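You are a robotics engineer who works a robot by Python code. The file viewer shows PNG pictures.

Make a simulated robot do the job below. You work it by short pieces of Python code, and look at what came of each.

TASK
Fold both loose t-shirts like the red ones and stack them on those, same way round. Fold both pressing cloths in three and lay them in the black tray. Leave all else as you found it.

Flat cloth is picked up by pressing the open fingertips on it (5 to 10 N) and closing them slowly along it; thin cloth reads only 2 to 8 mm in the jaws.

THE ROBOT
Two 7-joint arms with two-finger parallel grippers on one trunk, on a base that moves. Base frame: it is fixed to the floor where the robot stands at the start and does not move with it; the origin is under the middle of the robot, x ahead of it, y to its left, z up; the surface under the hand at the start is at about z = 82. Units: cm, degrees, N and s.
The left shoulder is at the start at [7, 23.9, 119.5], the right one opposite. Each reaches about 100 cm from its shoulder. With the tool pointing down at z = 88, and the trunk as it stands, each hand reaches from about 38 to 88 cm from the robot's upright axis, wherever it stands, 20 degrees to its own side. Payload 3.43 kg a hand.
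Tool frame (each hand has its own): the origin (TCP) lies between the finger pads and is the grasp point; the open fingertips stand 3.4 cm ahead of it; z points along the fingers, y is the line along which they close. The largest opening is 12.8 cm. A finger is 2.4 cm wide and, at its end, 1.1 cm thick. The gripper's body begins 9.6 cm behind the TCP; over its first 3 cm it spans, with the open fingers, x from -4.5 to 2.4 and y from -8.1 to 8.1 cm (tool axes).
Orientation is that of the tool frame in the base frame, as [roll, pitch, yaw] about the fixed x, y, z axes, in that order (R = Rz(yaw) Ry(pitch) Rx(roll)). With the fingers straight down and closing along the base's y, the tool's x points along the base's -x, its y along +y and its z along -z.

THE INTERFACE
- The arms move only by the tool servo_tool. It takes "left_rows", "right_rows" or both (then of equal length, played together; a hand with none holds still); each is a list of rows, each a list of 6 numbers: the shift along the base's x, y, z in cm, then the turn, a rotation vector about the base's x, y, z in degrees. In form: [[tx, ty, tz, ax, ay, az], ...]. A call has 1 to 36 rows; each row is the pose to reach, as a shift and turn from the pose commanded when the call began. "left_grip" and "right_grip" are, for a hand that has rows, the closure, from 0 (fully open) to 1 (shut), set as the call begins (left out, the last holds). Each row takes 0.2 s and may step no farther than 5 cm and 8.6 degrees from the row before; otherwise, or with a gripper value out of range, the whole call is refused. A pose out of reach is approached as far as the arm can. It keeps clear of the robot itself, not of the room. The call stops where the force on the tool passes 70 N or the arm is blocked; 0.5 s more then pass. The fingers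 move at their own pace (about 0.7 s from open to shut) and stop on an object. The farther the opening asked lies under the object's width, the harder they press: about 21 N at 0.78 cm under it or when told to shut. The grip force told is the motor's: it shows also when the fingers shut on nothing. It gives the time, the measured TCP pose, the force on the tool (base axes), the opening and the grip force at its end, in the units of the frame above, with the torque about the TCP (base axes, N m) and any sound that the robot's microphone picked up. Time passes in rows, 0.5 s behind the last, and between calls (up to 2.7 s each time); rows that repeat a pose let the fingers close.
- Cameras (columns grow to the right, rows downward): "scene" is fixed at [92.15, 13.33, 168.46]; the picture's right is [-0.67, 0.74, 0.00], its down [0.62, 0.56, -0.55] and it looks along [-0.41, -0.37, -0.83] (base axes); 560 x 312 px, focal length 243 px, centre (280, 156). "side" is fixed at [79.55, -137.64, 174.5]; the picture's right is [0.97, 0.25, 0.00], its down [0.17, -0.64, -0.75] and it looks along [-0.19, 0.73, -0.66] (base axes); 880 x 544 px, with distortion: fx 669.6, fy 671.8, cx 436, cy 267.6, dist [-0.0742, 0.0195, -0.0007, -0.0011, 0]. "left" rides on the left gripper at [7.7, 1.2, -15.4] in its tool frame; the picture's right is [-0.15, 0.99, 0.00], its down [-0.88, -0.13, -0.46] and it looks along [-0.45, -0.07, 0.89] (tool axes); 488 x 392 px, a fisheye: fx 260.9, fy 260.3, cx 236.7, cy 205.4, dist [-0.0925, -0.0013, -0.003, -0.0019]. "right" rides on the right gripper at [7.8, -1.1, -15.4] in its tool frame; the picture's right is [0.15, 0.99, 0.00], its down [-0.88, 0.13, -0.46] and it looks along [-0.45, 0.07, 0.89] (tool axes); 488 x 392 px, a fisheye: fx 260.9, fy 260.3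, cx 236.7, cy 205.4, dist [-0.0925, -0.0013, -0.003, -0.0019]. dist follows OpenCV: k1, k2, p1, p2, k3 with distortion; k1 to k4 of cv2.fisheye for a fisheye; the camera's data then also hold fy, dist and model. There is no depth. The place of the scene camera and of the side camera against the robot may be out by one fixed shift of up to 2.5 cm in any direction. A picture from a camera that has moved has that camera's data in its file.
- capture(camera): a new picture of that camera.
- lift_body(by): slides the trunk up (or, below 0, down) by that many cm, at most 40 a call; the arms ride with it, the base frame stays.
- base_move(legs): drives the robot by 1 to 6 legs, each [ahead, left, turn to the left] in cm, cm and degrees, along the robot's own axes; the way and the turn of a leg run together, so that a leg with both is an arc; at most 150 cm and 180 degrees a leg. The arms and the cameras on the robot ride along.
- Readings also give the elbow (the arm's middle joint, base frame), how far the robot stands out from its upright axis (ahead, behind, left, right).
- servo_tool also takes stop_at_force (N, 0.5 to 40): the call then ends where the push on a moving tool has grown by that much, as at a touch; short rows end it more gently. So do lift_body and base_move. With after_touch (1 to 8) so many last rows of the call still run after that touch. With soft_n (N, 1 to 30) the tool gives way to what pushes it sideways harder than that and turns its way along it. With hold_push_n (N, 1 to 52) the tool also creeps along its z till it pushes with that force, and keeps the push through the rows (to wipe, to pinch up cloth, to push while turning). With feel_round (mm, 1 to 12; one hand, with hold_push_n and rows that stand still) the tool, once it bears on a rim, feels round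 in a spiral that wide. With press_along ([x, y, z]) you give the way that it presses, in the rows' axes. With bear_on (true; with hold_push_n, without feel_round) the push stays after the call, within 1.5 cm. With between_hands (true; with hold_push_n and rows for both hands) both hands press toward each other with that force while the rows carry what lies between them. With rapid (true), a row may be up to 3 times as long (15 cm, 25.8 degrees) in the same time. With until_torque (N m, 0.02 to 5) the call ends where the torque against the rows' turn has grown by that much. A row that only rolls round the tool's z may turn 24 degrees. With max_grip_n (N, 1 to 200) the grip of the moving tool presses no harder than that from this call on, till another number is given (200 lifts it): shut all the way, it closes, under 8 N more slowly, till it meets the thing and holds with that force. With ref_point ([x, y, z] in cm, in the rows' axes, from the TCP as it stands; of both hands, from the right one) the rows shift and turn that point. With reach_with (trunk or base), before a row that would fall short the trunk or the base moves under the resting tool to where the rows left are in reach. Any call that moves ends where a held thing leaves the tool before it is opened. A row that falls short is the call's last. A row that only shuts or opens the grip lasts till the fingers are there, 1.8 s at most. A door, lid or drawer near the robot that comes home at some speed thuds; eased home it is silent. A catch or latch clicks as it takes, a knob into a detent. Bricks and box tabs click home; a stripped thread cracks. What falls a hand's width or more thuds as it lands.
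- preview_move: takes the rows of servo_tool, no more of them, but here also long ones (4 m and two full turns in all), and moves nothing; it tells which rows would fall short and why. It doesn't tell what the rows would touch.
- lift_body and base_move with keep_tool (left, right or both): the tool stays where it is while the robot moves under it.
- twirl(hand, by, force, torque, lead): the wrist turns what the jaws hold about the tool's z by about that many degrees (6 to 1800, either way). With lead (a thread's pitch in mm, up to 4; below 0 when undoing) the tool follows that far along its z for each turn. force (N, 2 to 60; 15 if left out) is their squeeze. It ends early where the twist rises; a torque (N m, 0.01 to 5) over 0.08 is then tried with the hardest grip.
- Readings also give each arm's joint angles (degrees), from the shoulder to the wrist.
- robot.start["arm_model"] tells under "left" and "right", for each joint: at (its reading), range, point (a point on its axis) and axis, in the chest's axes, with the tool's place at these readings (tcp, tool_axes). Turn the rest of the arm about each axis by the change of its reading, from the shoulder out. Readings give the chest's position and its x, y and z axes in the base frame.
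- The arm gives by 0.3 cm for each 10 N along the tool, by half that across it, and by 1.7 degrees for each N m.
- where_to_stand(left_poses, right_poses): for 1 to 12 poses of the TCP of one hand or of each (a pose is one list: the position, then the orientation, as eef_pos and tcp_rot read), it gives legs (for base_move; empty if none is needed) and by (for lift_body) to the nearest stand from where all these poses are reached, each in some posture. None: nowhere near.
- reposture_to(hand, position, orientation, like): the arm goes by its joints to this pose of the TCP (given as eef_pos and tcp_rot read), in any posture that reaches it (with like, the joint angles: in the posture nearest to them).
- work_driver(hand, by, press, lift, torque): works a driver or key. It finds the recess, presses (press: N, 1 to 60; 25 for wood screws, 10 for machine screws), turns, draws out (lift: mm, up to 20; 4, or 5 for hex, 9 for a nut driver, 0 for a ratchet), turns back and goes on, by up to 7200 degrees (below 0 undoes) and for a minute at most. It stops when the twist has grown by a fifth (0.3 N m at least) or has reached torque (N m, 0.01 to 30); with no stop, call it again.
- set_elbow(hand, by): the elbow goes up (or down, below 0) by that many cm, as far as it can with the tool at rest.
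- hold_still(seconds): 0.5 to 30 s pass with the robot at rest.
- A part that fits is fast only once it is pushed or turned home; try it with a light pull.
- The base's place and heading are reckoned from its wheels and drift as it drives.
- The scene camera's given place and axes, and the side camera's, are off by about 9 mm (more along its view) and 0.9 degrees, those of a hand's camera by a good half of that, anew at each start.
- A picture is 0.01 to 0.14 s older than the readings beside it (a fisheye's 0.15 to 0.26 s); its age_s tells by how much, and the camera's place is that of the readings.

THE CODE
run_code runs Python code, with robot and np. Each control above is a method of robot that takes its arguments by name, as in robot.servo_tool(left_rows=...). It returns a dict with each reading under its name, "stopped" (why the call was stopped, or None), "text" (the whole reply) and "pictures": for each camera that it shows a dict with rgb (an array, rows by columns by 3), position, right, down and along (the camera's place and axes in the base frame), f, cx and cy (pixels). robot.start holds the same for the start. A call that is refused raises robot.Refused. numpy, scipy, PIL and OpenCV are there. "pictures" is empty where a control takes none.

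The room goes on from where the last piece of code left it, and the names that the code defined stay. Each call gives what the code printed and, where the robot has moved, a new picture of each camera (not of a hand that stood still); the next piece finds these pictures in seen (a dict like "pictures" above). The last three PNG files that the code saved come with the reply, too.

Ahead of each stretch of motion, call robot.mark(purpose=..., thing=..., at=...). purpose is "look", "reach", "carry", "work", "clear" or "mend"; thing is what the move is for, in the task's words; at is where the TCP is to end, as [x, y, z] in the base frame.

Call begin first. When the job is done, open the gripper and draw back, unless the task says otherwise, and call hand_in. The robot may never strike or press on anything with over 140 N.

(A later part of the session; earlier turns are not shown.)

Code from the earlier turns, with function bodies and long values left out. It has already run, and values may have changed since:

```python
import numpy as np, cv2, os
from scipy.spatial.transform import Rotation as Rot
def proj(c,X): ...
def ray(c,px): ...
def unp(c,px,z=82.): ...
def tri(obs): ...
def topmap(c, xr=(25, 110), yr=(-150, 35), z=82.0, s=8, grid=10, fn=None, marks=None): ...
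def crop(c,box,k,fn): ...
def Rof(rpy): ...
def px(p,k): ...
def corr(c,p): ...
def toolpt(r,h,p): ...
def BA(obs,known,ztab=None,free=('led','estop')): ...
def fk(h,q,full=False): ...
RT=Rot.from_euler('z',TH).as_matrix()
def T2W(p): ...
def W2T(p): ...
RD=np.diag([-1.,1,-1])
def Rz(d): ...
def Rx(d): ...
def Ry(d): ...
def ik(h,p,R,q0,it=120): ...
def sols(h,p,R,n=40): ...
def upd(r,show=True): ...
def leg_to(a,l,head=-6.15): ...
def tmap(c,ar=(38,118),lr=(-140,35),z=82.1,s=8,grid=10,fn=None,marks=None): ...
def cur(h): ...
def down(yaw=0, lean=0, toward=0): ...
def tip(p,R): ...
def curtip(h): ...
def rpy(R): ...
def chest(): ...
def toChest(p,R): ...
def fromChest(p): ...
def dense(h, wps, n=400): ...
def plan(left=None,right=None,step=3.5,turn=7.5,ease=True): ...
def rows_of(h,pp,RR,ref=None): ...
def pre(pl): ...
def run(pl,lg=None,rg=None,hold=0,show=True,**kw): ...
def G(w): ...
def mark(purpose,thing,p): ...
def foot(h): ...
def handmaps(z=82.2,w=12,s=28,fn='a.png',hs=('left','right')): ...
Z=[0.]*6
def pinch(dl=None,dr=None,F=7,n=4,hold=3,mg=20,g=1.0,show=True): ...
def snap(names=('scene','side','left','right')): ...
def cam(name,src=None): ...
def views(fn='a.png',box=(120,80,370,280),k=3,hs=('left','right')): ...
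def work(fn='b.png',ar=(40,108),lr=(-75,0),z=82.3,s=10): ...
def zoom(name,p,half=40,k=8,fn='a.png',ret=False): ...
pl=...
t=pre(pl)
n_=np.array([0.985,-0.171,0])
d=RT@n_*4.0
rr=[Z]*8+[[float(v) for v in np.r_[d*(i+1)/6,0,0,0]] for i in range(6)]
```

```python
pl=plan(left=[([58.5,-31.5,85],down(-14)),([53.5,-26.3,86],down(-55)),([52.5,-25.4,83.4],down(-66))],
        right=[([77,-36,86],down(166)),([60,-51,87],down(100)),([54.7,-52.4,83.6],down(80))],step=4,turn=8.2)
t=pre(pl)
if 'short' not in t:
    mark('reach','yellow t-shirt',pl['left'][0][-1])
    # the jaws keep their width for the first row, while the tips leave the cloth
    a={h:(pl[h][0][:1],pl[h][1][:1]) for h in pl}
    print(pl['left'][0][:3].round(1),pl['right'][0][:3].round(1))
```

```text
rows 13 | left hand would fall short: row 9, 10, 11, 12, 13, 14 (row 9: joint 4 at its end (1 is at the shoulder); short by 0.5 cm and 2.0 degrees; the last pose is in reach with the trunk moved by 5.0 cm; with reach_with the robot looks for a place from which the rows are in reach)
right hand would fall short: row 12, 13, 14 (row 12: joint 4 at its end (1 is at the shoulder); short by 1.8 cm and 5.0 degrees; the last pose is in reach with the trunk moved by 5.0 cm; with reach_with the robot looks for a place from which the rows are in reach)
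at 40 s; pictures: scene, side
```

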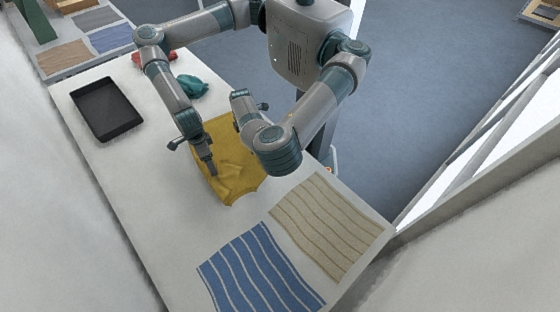

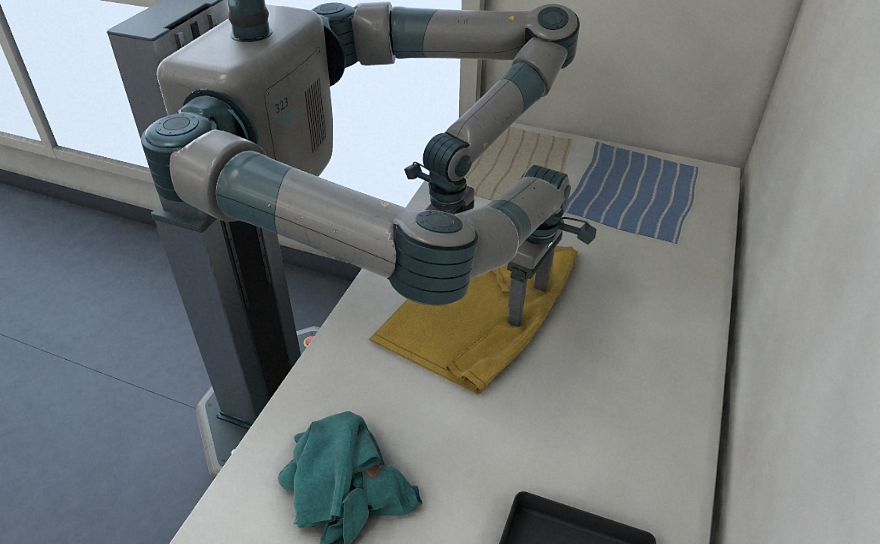

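```python
mark('clear','yellow t-shirt',cur('left')[0]+[0,0,11])
r=upd(robot.lift_body(by=11),False)
snap(); work('a.png')
pl=plan(left=[([53.2,-26.0,88],down(-58)),([52.5,-25.4,83.4],down(-66))],
        right=[([58,-51,88.5],down(92)),([54.7,-52.4,83.6],down(80))],step=4.2,turn=8.2)
t=pre(pl)
if 'short' not in t:
    mark('reach','yellow t-shirt',pl['left'][0][-1]); r=run(pl,lg=G(3.2),rg=G(3.2))
    snap(); handmaps(fn='c.png',z=82.25)
```

```text
rows 13 | every row is in reach
stopped: None | t 45.5
  left T [ 52.49 -25.46  86.93] rot [-179.9, 0.2, 108.1] F [0.0, 0.1, 0.4] gap 3.23 gf 0.0 q [84, 23, -128, 138, 54, -69, 58]
  right T [ 54.67 -52.44  87.13] rot [180.0, -0.2, -106.0] F [0.3, 0.3, -0.2] gap 3.23 gf 0.1 q [72, 38, -111, 138, 56, -81, 27]
   left joints allow a turn about the tool's z of: [240.0, -150.0] | right joints allow a turn about the tool's z of: [170.0, -220.0] | robot x, y, heading: [16.5, -39.05, -5.6] | chest position: [16.54, -39.18, 130.46]
at 46 s; pictures: scene, right, left, side, a.png, c.png
```

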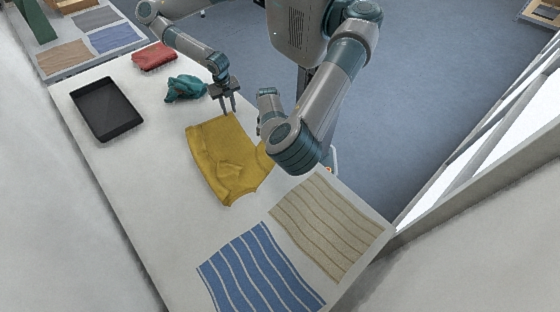

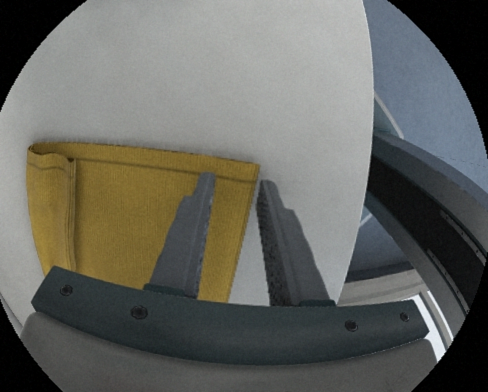

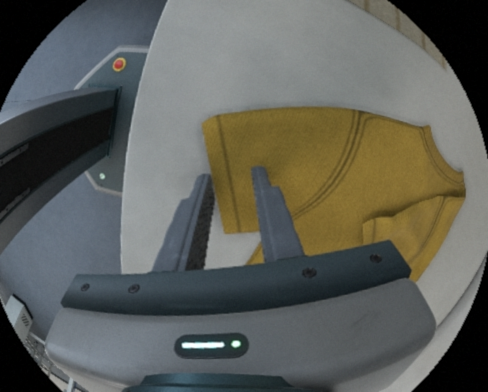

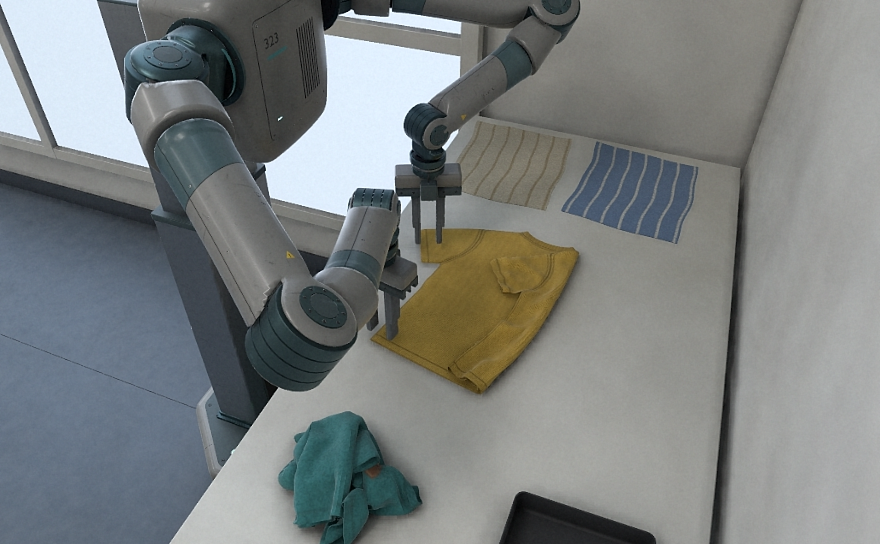

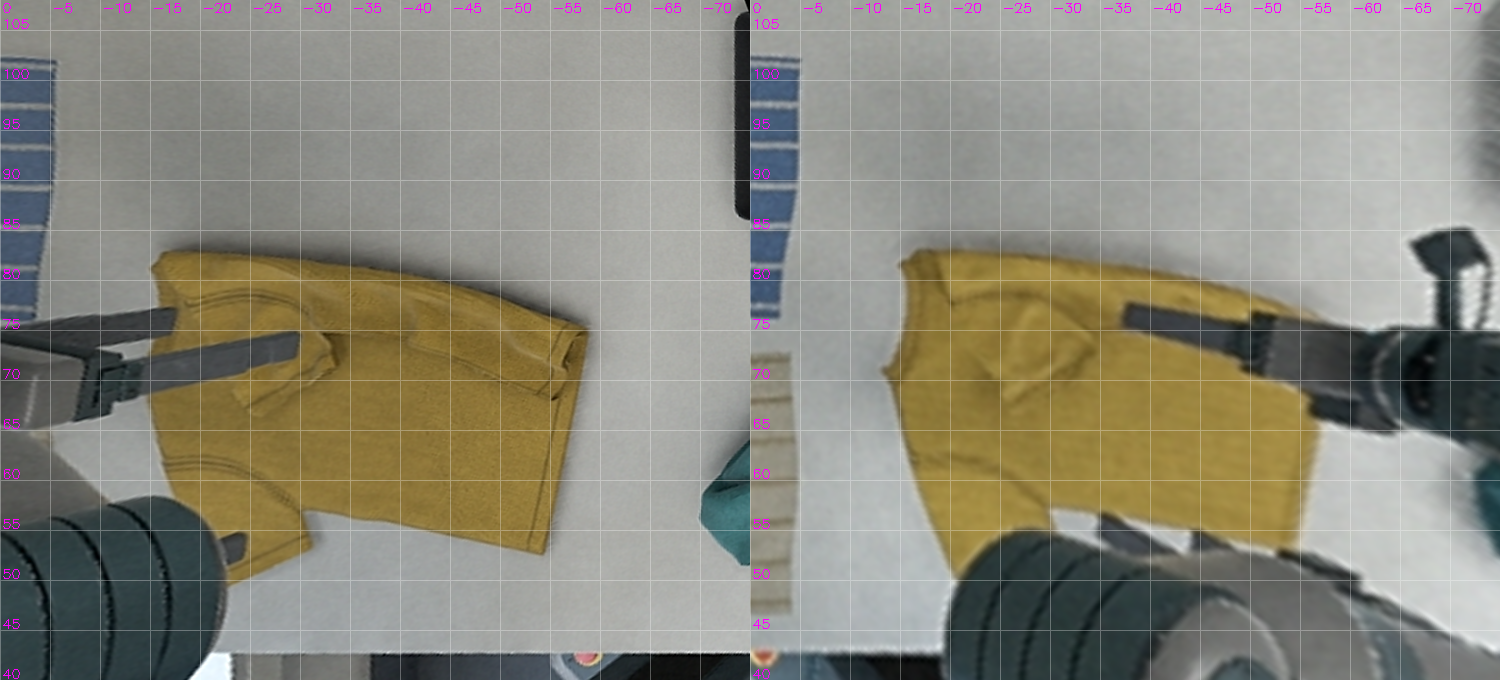

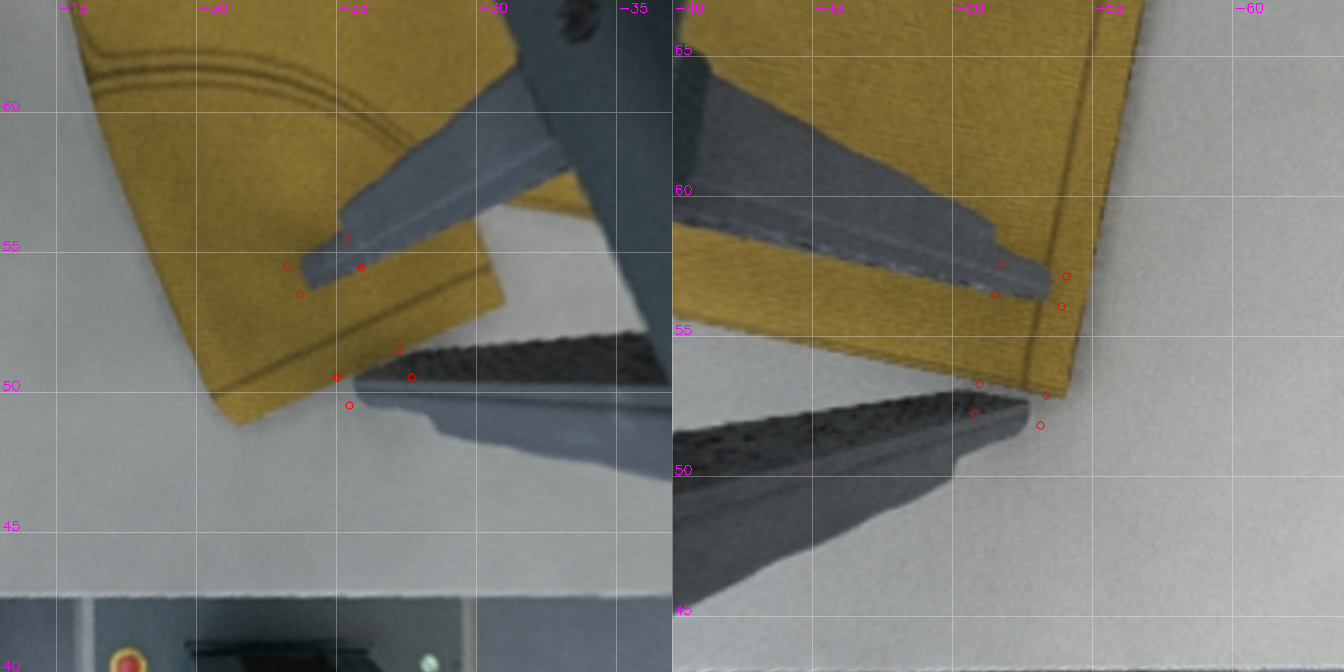

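```python
def press(dl=None,dr=None,F=7,n=6,show=False):
    kw={}
    for h,d in(('left',dl),('right',dr)):
        if d is None: continue
        d=RT@np.array([d[0],d[1],0.]); kw[h+'_rows']=[[float(v) for v in np.r_[d,0,0,0]]]*n
    return upd(robot.servo_tool(hold_push_n=F,**kw),show)
mark('reach','yellow t-shirt',[52.7,-25.3,85.6])
r=press((.25,.1),(.25,0),show=True)
mark('work','yellow t-shirt',[53.8,-24.8,85.6])
r=pinch((1.1,.5),(1.2,-.2),n=3,hold=3)
snap(); views(); handmaps(fn='c.png',z=82.25)
```

```text
stopped: None | t 47.1
  left T [ 52.73 -25.37  85.77] rot [-179.9, 0.2, 108.1] F [0.4, -0.6, 0.4] gap 3.23 gf 0.1 q [83, 23, -129, 137, 53, -68, 57]
  right T [ 54.97 -52.39  85.89] rot [-179.9, -0.2, -105.9] F [0.6, 0.5, 0.7] gap 3.23 gf 0.1 q [71, 38, -112, 137, 54, -80, 26]
   left joints allow a turn about the tool's z of: [240.0, -150.0] | right joints allow a turn about the tool's z of: [170.0, -220.0] | robot x, y, heading: [16.5, -39.06, -5.6] | chest position: [16.54, -39.18, 130.46]
stopped: None | t 48.5
  left T [ 53.81 -24.89  85.65] rot [-179.8, 0.6, 108.1] F [-1.2, -0.6, 6.1] gap 0.49 gf 4.6 q [84, 25, -129, 136, 54, -66, 54]
  right T [ 56.04 -52.54  85.8 ] rot [179.8, -0.1, -105.8] F [-1.6, 1.3, 6.1] gap 0.46 gf 3.6 q [71, 38, -112, 135, 56, -79, 23]
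   left joints allow a turn about the tool's z of: [240.0, -160.0] | right joints allow a turn about the tool's z of: [180.0, -220.0] | robot x, y, heading: [16.49, -39.06, -5.6] | chest position: [16.43, -39.17, 130.46]
at 49 s; pictures: scene, right, left, side, a.png, c.png
```

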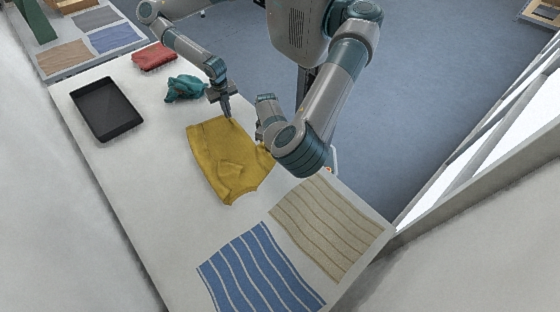

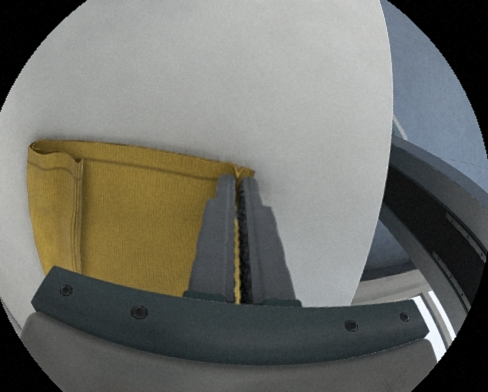

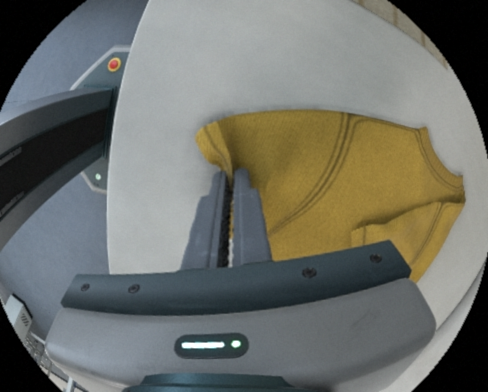

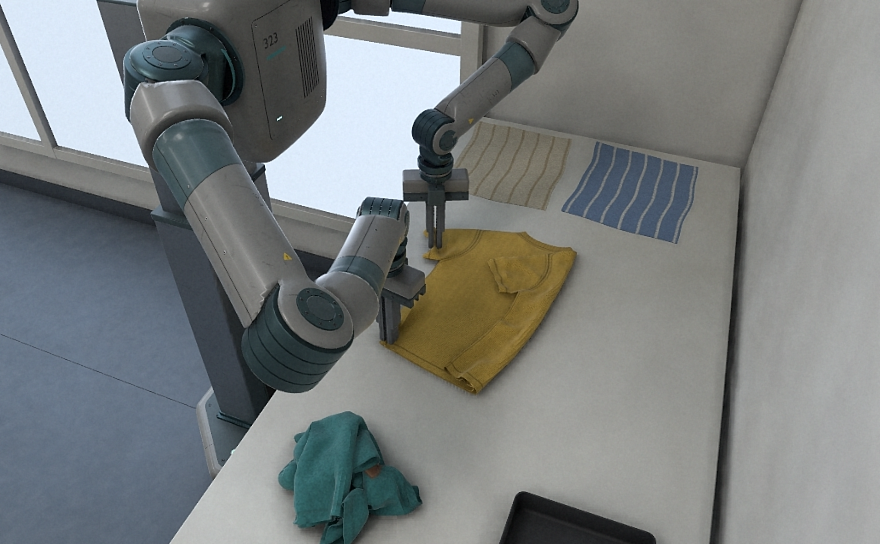

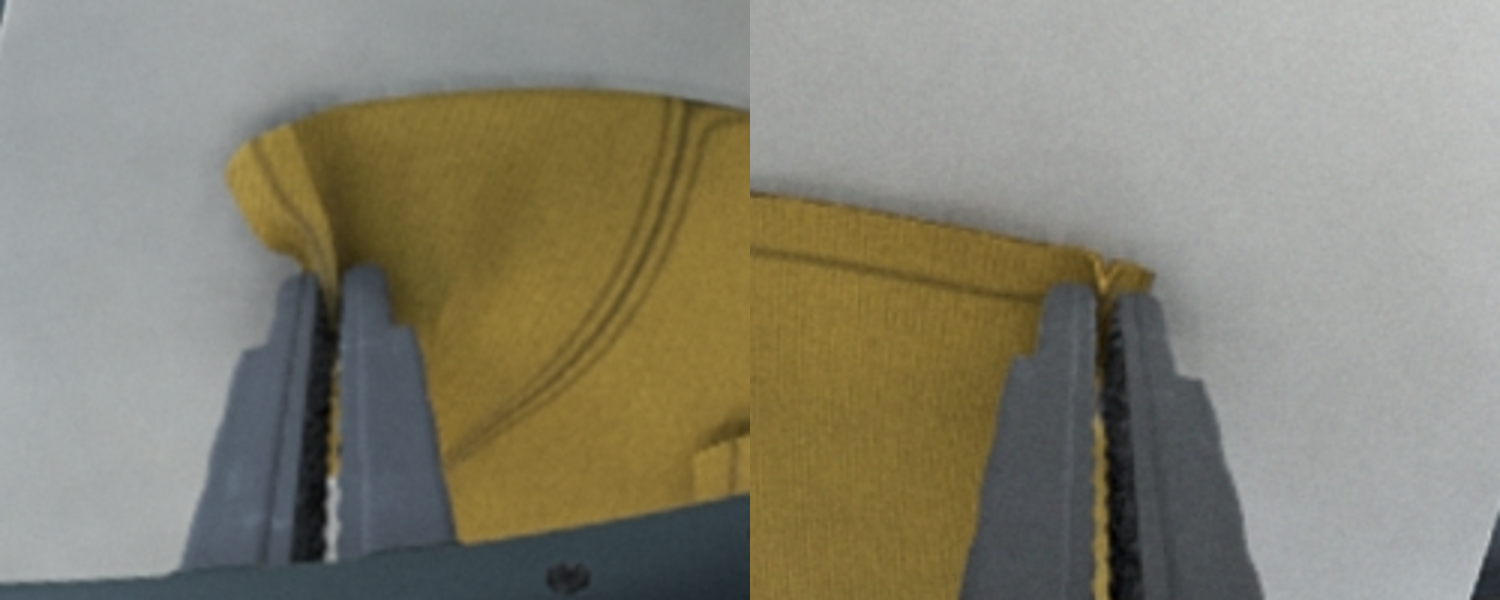

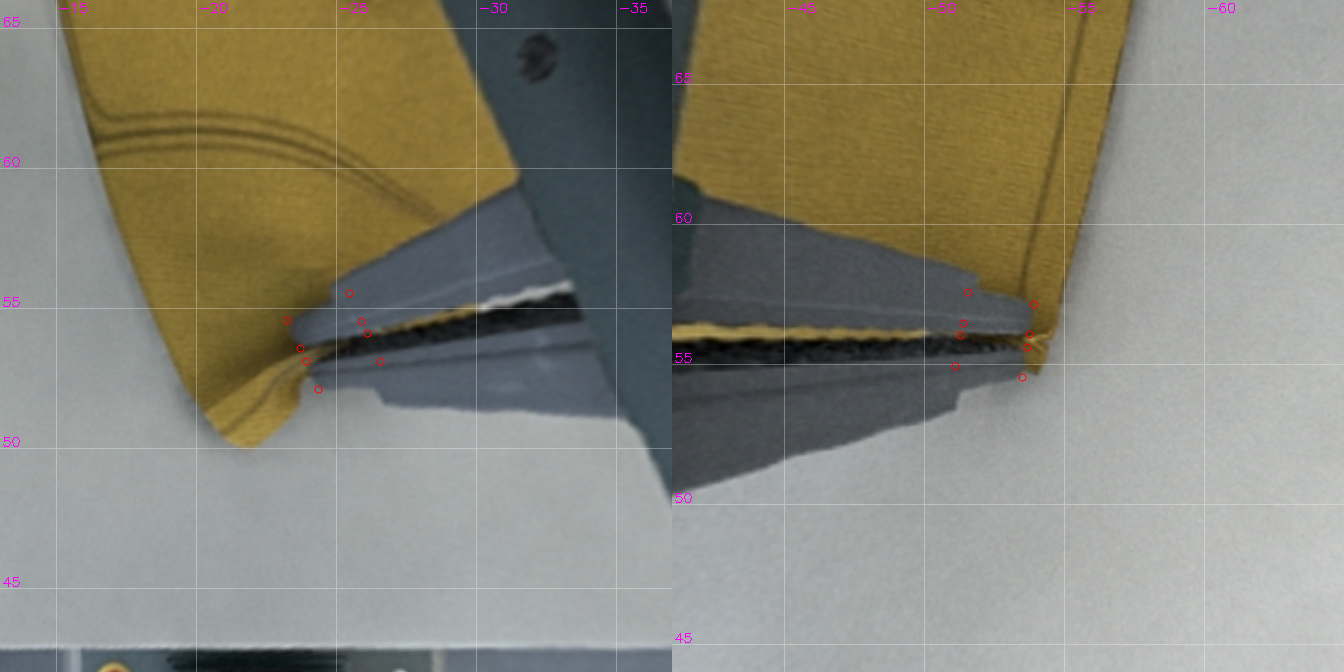

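```python
pl=plan(left=[([56.5,-25.3,86],down(-74,10,-9)),([63.5,-26.3,89.2],down(-98,25,-15)),([69.5,-27.1,87],down(-120,36,-28)),([72.6,-27.6,84.8],down(-130,40,-38))],
        right=[([56.8,-52.7,84.2],down(80,16,-9)),([58.7,-53,85.2],down(80,33,-9)),([60.3,-53.25,85],down(80,43,-9)),([61.4,-53.4,84.4],down(80,48,-9))],step=2.2,turn=7)
t=pre(pl)
if 'short' not in t:
    mark('work','yellow t-shirt',pl['left'][0][-1]); r=run(pl)
    snap(); views(); work(); zoom('side',[66,-42,83.5],110,5,'c.png')
```

```text
rows 13 | every row is in reach
stopped: None | t 51.7
  left T [ 74.35 -28.93  87.13] rot [-140.2, 1.2, 44.1] F [1.0, -0.2, -0.1] gap 0.46 gf 3.4 q [81, 2, -119, 64, 110, -97, -71]
  right T [ 64.02 -53.87  86.45] rot [132.0, -1.0, -105.9] F [-0.1, 0.0, 0.8] gap 0.4 gf 3.5 q [71, 33, -104, 87, 117, -88, -30]
   left joints allow a turn about the tool's z of: [100.0, -250.0] | right joints allow a turn about the tool's z of: [220.0, -140.0] | robot x, y, heading: [16.5, -39.05, -5.6] | chest position: [16.67, -39.26, 130.49]
at 52 s; pictures: scene, right, left, side, a.png, b.png, c.png
```

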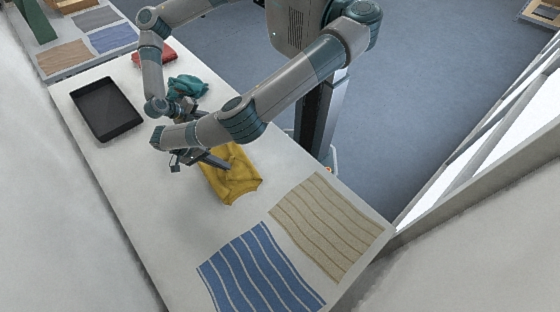

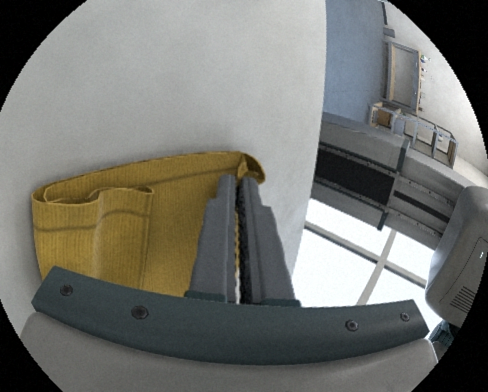

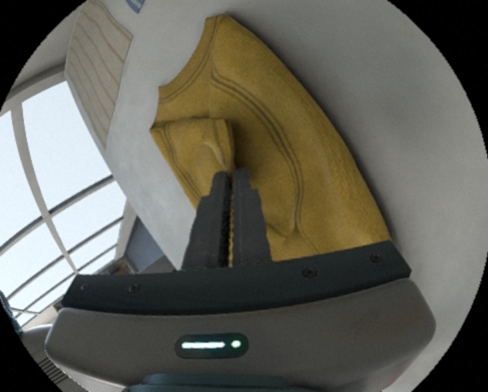

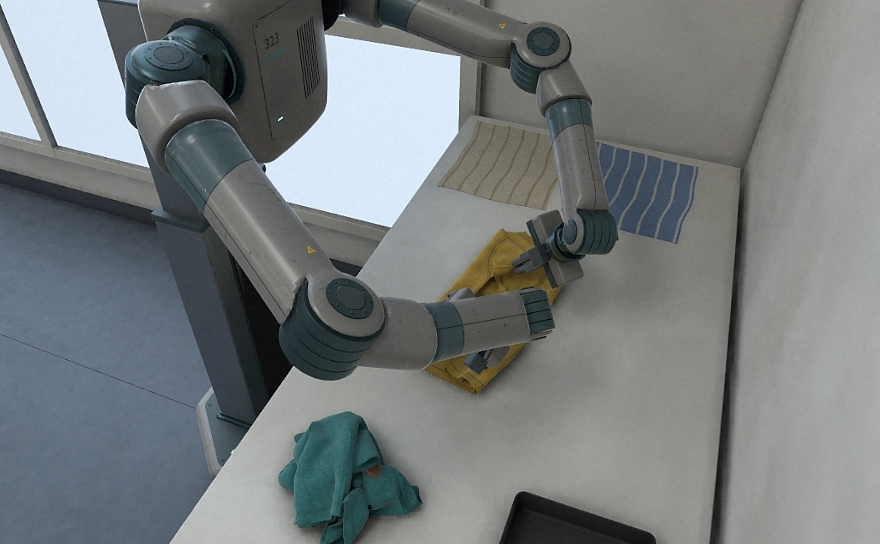

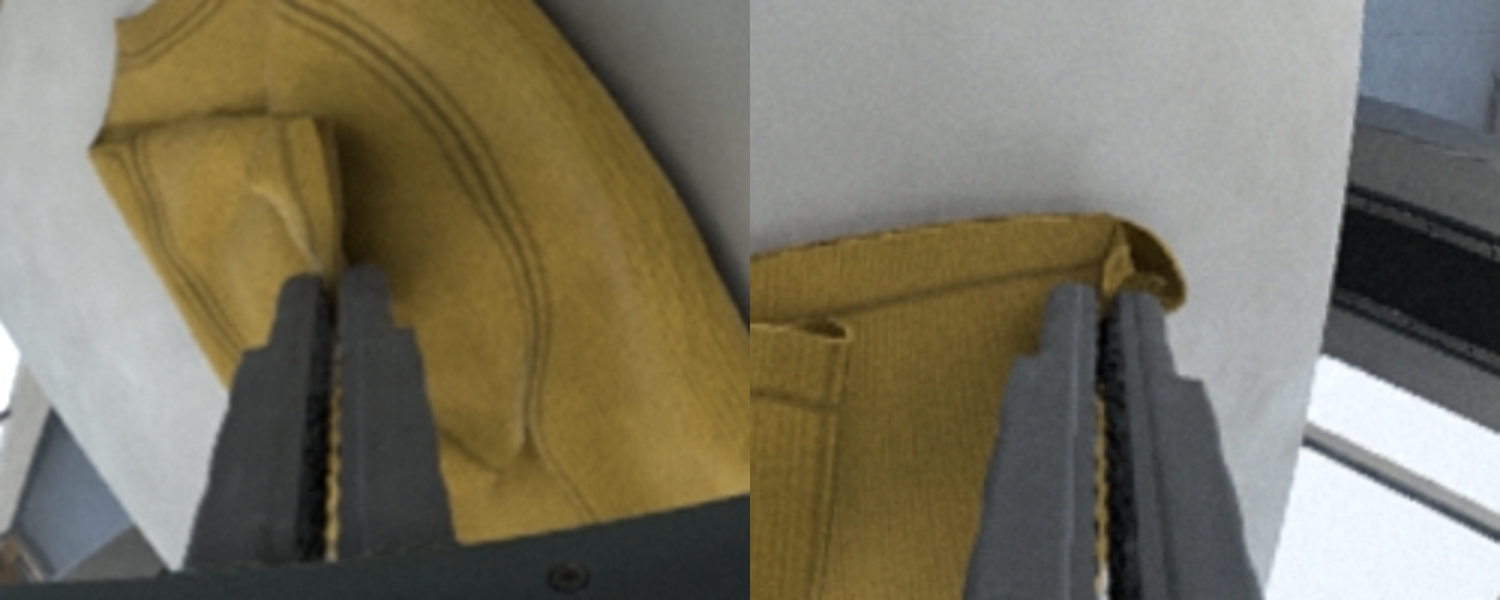

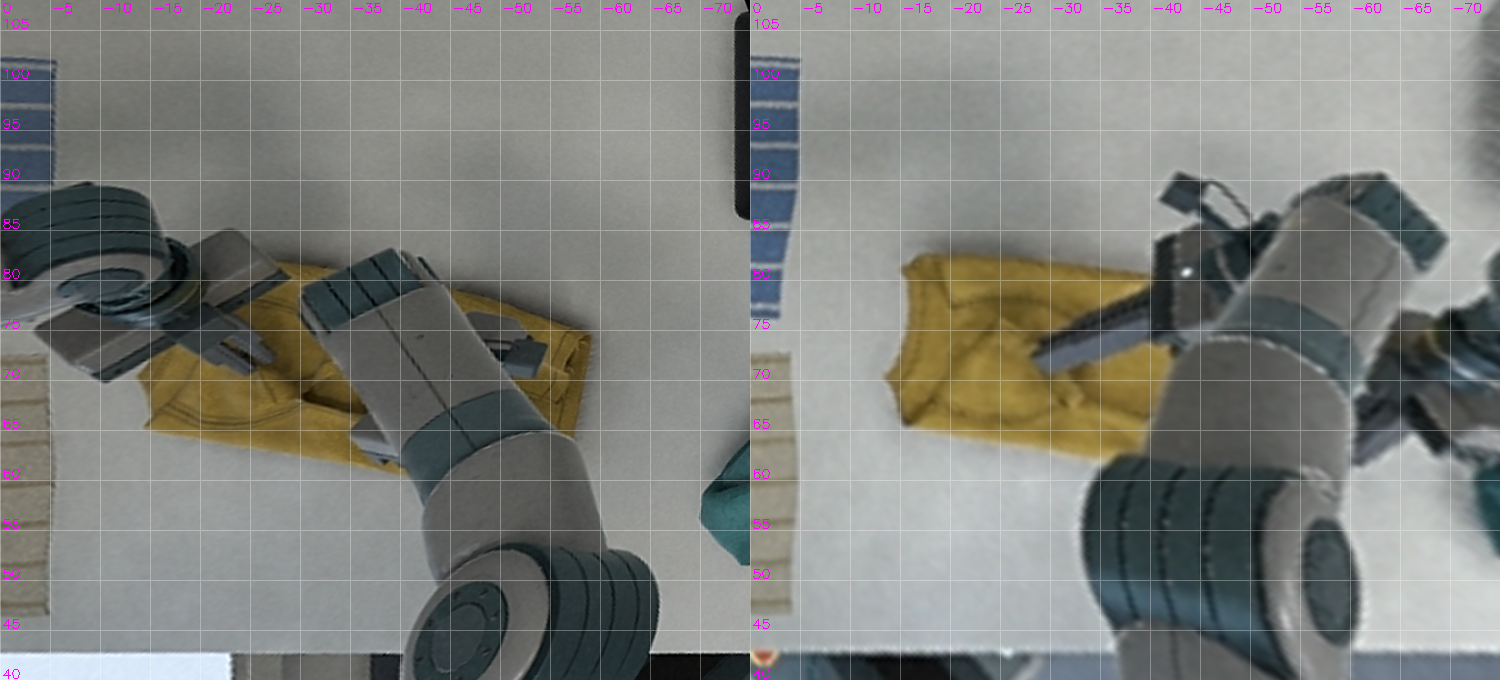

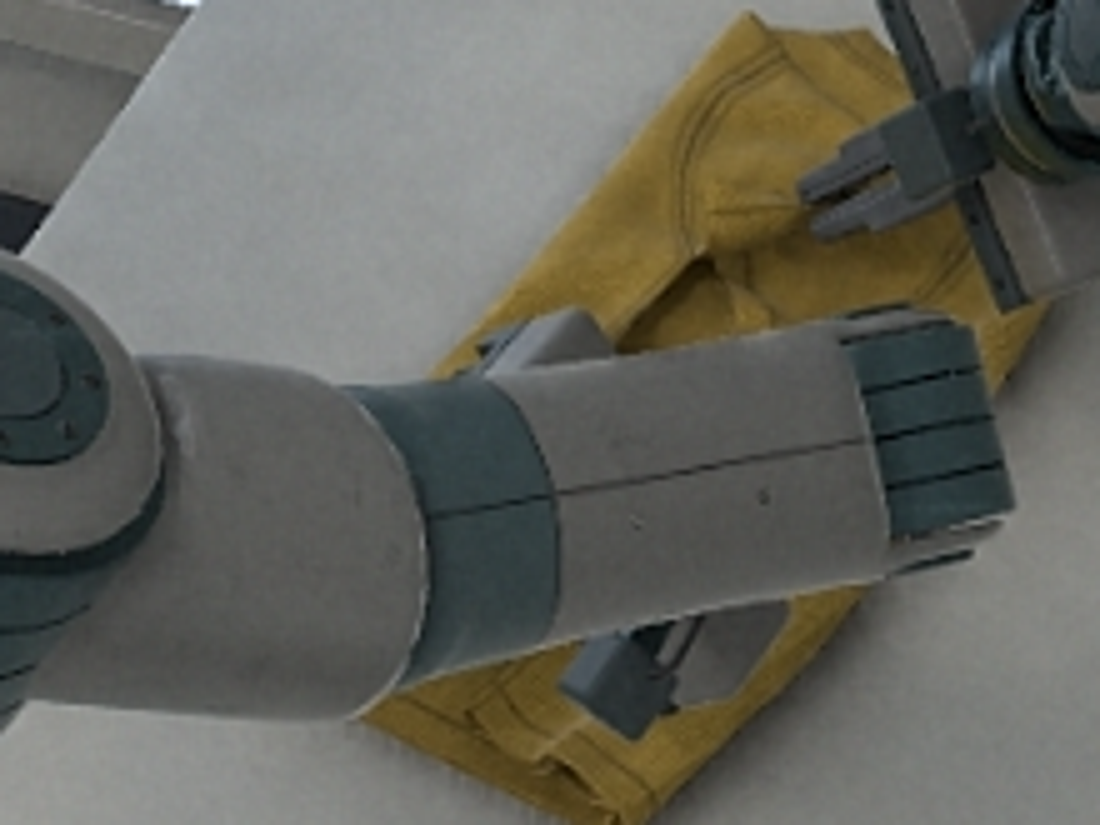

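```python
pl=plan(left=[([73.6,-28.4,85.2],down(-130,33,-38)),([76,-30.2,84.5],down(-128,12,-38)),([78.5,-32,85],down(-125,0,-38)),([80,-36,93],down(-140))],
        right=[([62.5,-53.6,85.0],down(80,40,-9)),([65,-54,84.2],down(80,15,-9)),([67.3,-54.4,84.6],down(80,0,-9)),([66,-58,93],down(60))],step=2.6,turn=7.5)
t=pre(pl)
if 'short' not in t:
    mark('clear','yellow t-shirt',pl['left'][0][-1]); r=run(pl,lg=G(2.6),rg=G(2.6))
    snap(); work(); zoom('side',[66,-42,83.5],110,5,'a.png'); handmaps(fn='c.png',w=26,s=14,z=82.6)
```

```text
rows 12 | every row is in reach
stopped: None | t 54.9
  left T [ 80.02 -36.05  96.41] rot [-179.9, 0.1, 33.9] F [-0.1, 0.3, -0.3] gap 2.56 gf 0.0 q [95, 13, -113, 92, 94, -68, -63]
  right T [ 66.03 -58.02  96.37] rot [-179.8, 0.2, -126.3] F [0.4, 0.5, -0.4] gap 2.61 gf 0.1 q [86, 48, -104, 130, 76, -78, 24]
   left joints allow a turn about the tool's z of: [100.0, -250.0] | right joints allow a turn about the tool's z of: [150.0, -200.0] | robot x, y, heading: [16.5, -39.05, -5.6] | chest position: [16.64, -39.27, 130.43]
at 55 s; pictures: scene, right, left, side, b.png, a.png, c.png
```

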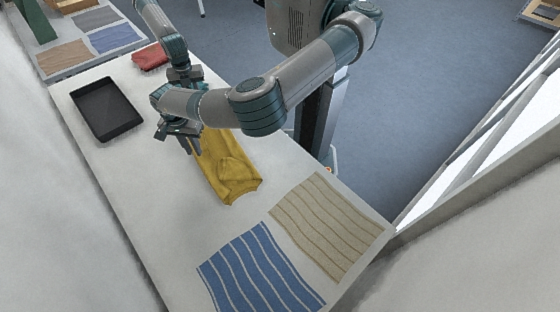

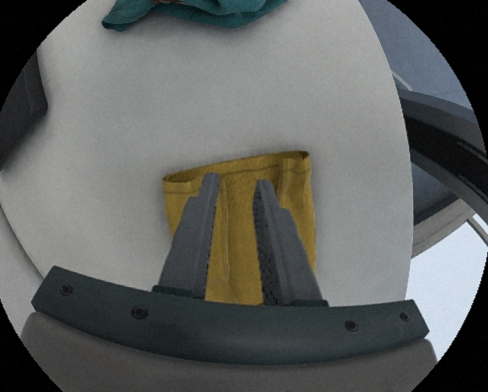

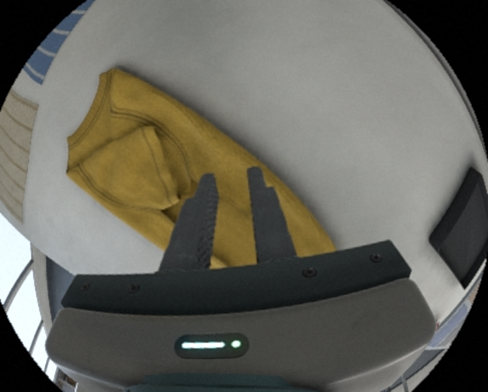

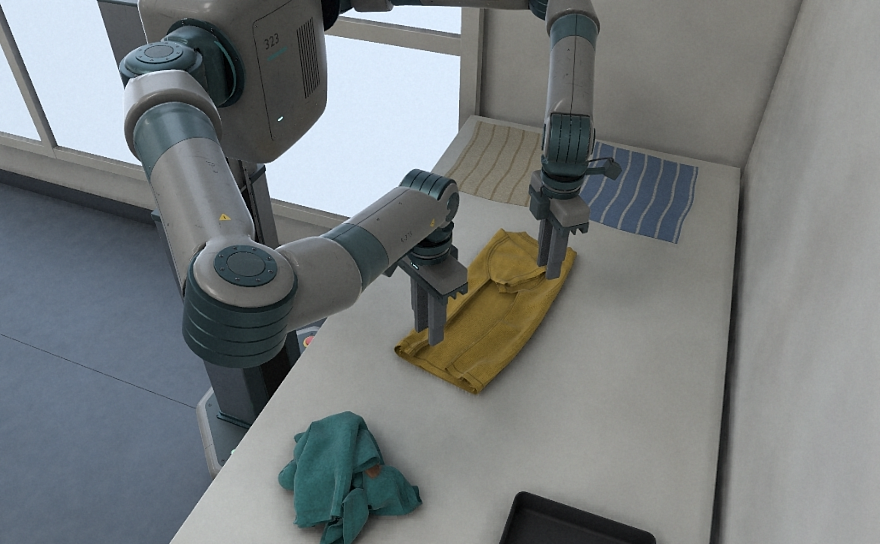

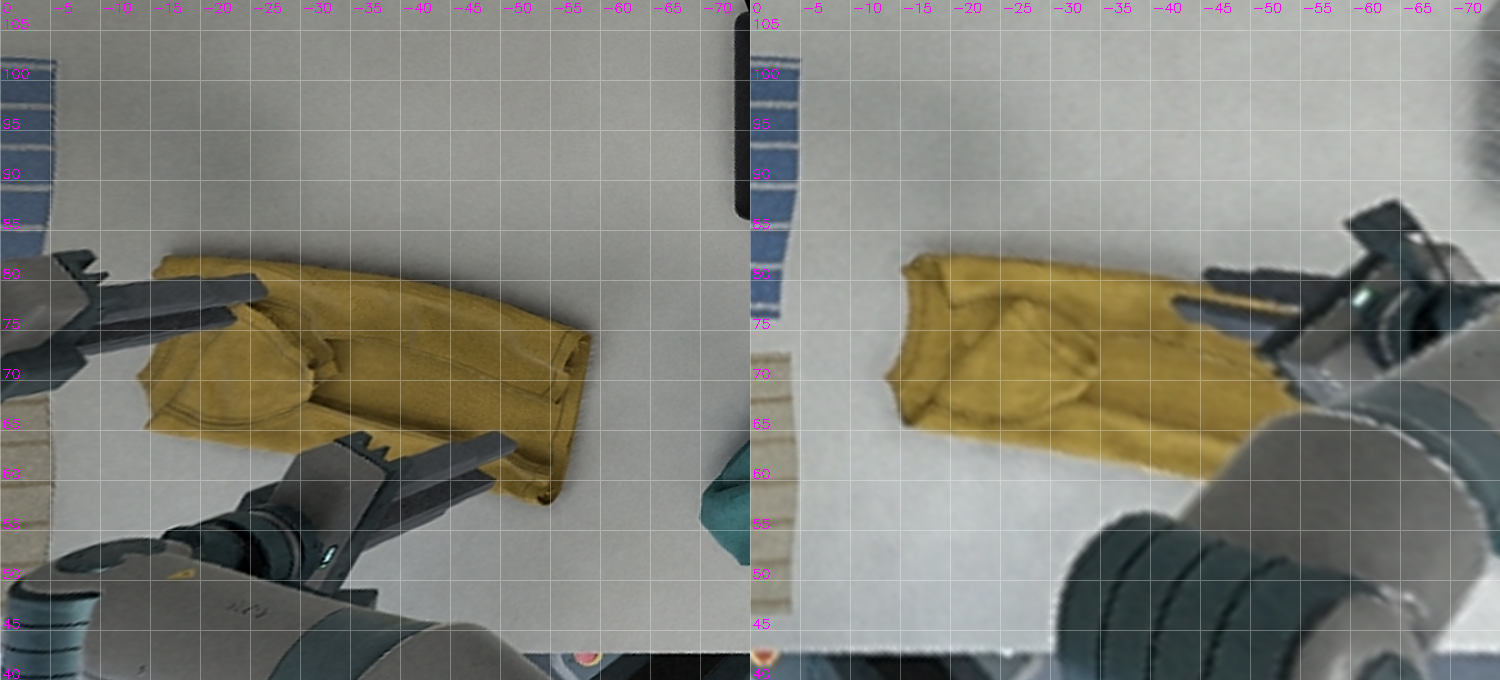

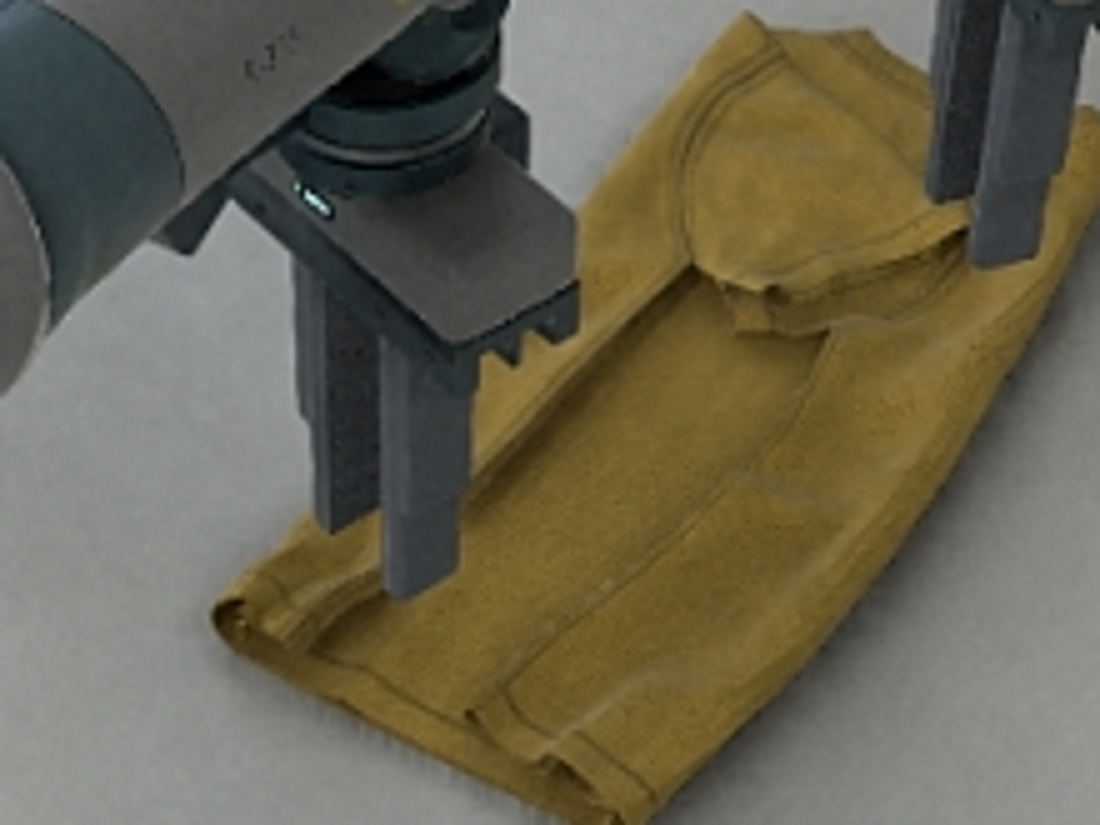

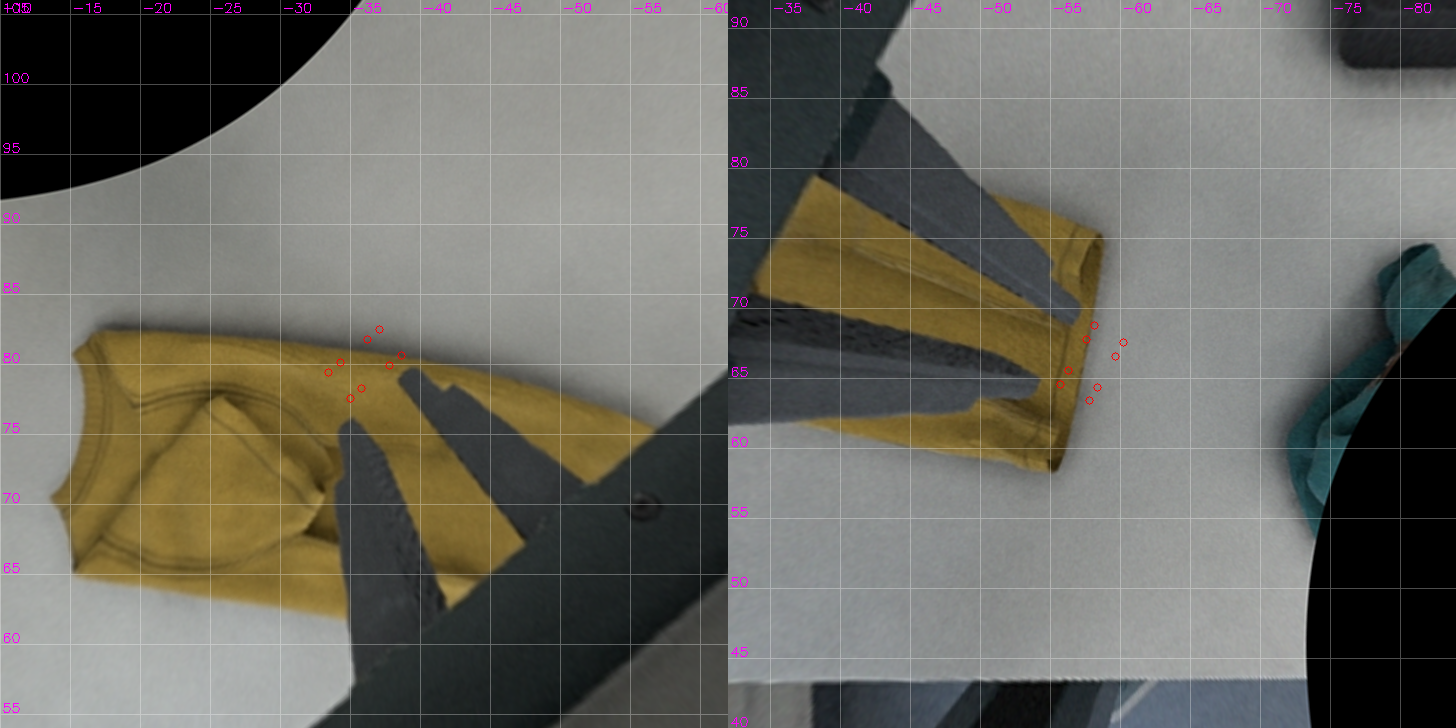

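```python
def pose(yaw,*leans):
    R=Rz(yaw)@RD
    for ang,tw in leans:
        ax=Rz(tw+90)@np.array([1.,0,0]); R=Rot.from_rotvec(ax*np.radians(ang)).as_matrix()@R
    return R
t_=np.array([.19,.982,0]); n_=np.array([.982,-.19,0])
hn=np.array([58.2,-55.4,0]); hf=np.array([75.2,-58.8,0])
gL=hf-2.5*n_+2.6*t_; gR=hn+2.5*n_+2.3*t_
RL=pose(-191,(4,-11),(3,-101)); RR_=pose(-11,(4,169),(3,-101))
pl=plan(left=[(gL+[2,4,90],pose(-180,(4,-11))),(gL+[0,0,84.6],RL)],right=[(gR+[-1,-1,89.5],pose(0,(4,169))),(gR+[0,0,84.6],RR_)],step=4,turn=8.2)
t=pre(pl)
if 'short' not in t:
    mark('reach','yellow t-shirt',pl['left'][0][-1]); r=run(pl,lg=G(3.8),rg=G(3.8))
    snap(); handmaps(fn='c.png',z=82.4); views()
```

```text
rows 11 | every row is in reach
stopped: None | t 57.7
  left T [ 73.4  -55.98  87.96] rot [-177.1, 4.0, -17.0] F [0.5, 0.1, 0.0] gap 3.76 gf 0.1 q [83, -15, -113, 68, 94, -72, -109]
  right T [ 60.83 -53.72  87.99] rot [177.2, 3.7, 162.6] F [0.0, 0.1, 0.5] gap 3.81 gf 0.1 q [68, 43, -101, 134, 56, -81, 106]
   left joints allow a turn about the tool's z of: [60.0, -290.0] | right joints allow a turn about the tool's z of: [90.0, -300.0] | robot x, y, heading: [16.5, -39.05, -5.6] | chest position: [16.59, -39.35, 130.39]
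at 58 s; pictures: scene, right, left, side, c.png, a.png
```

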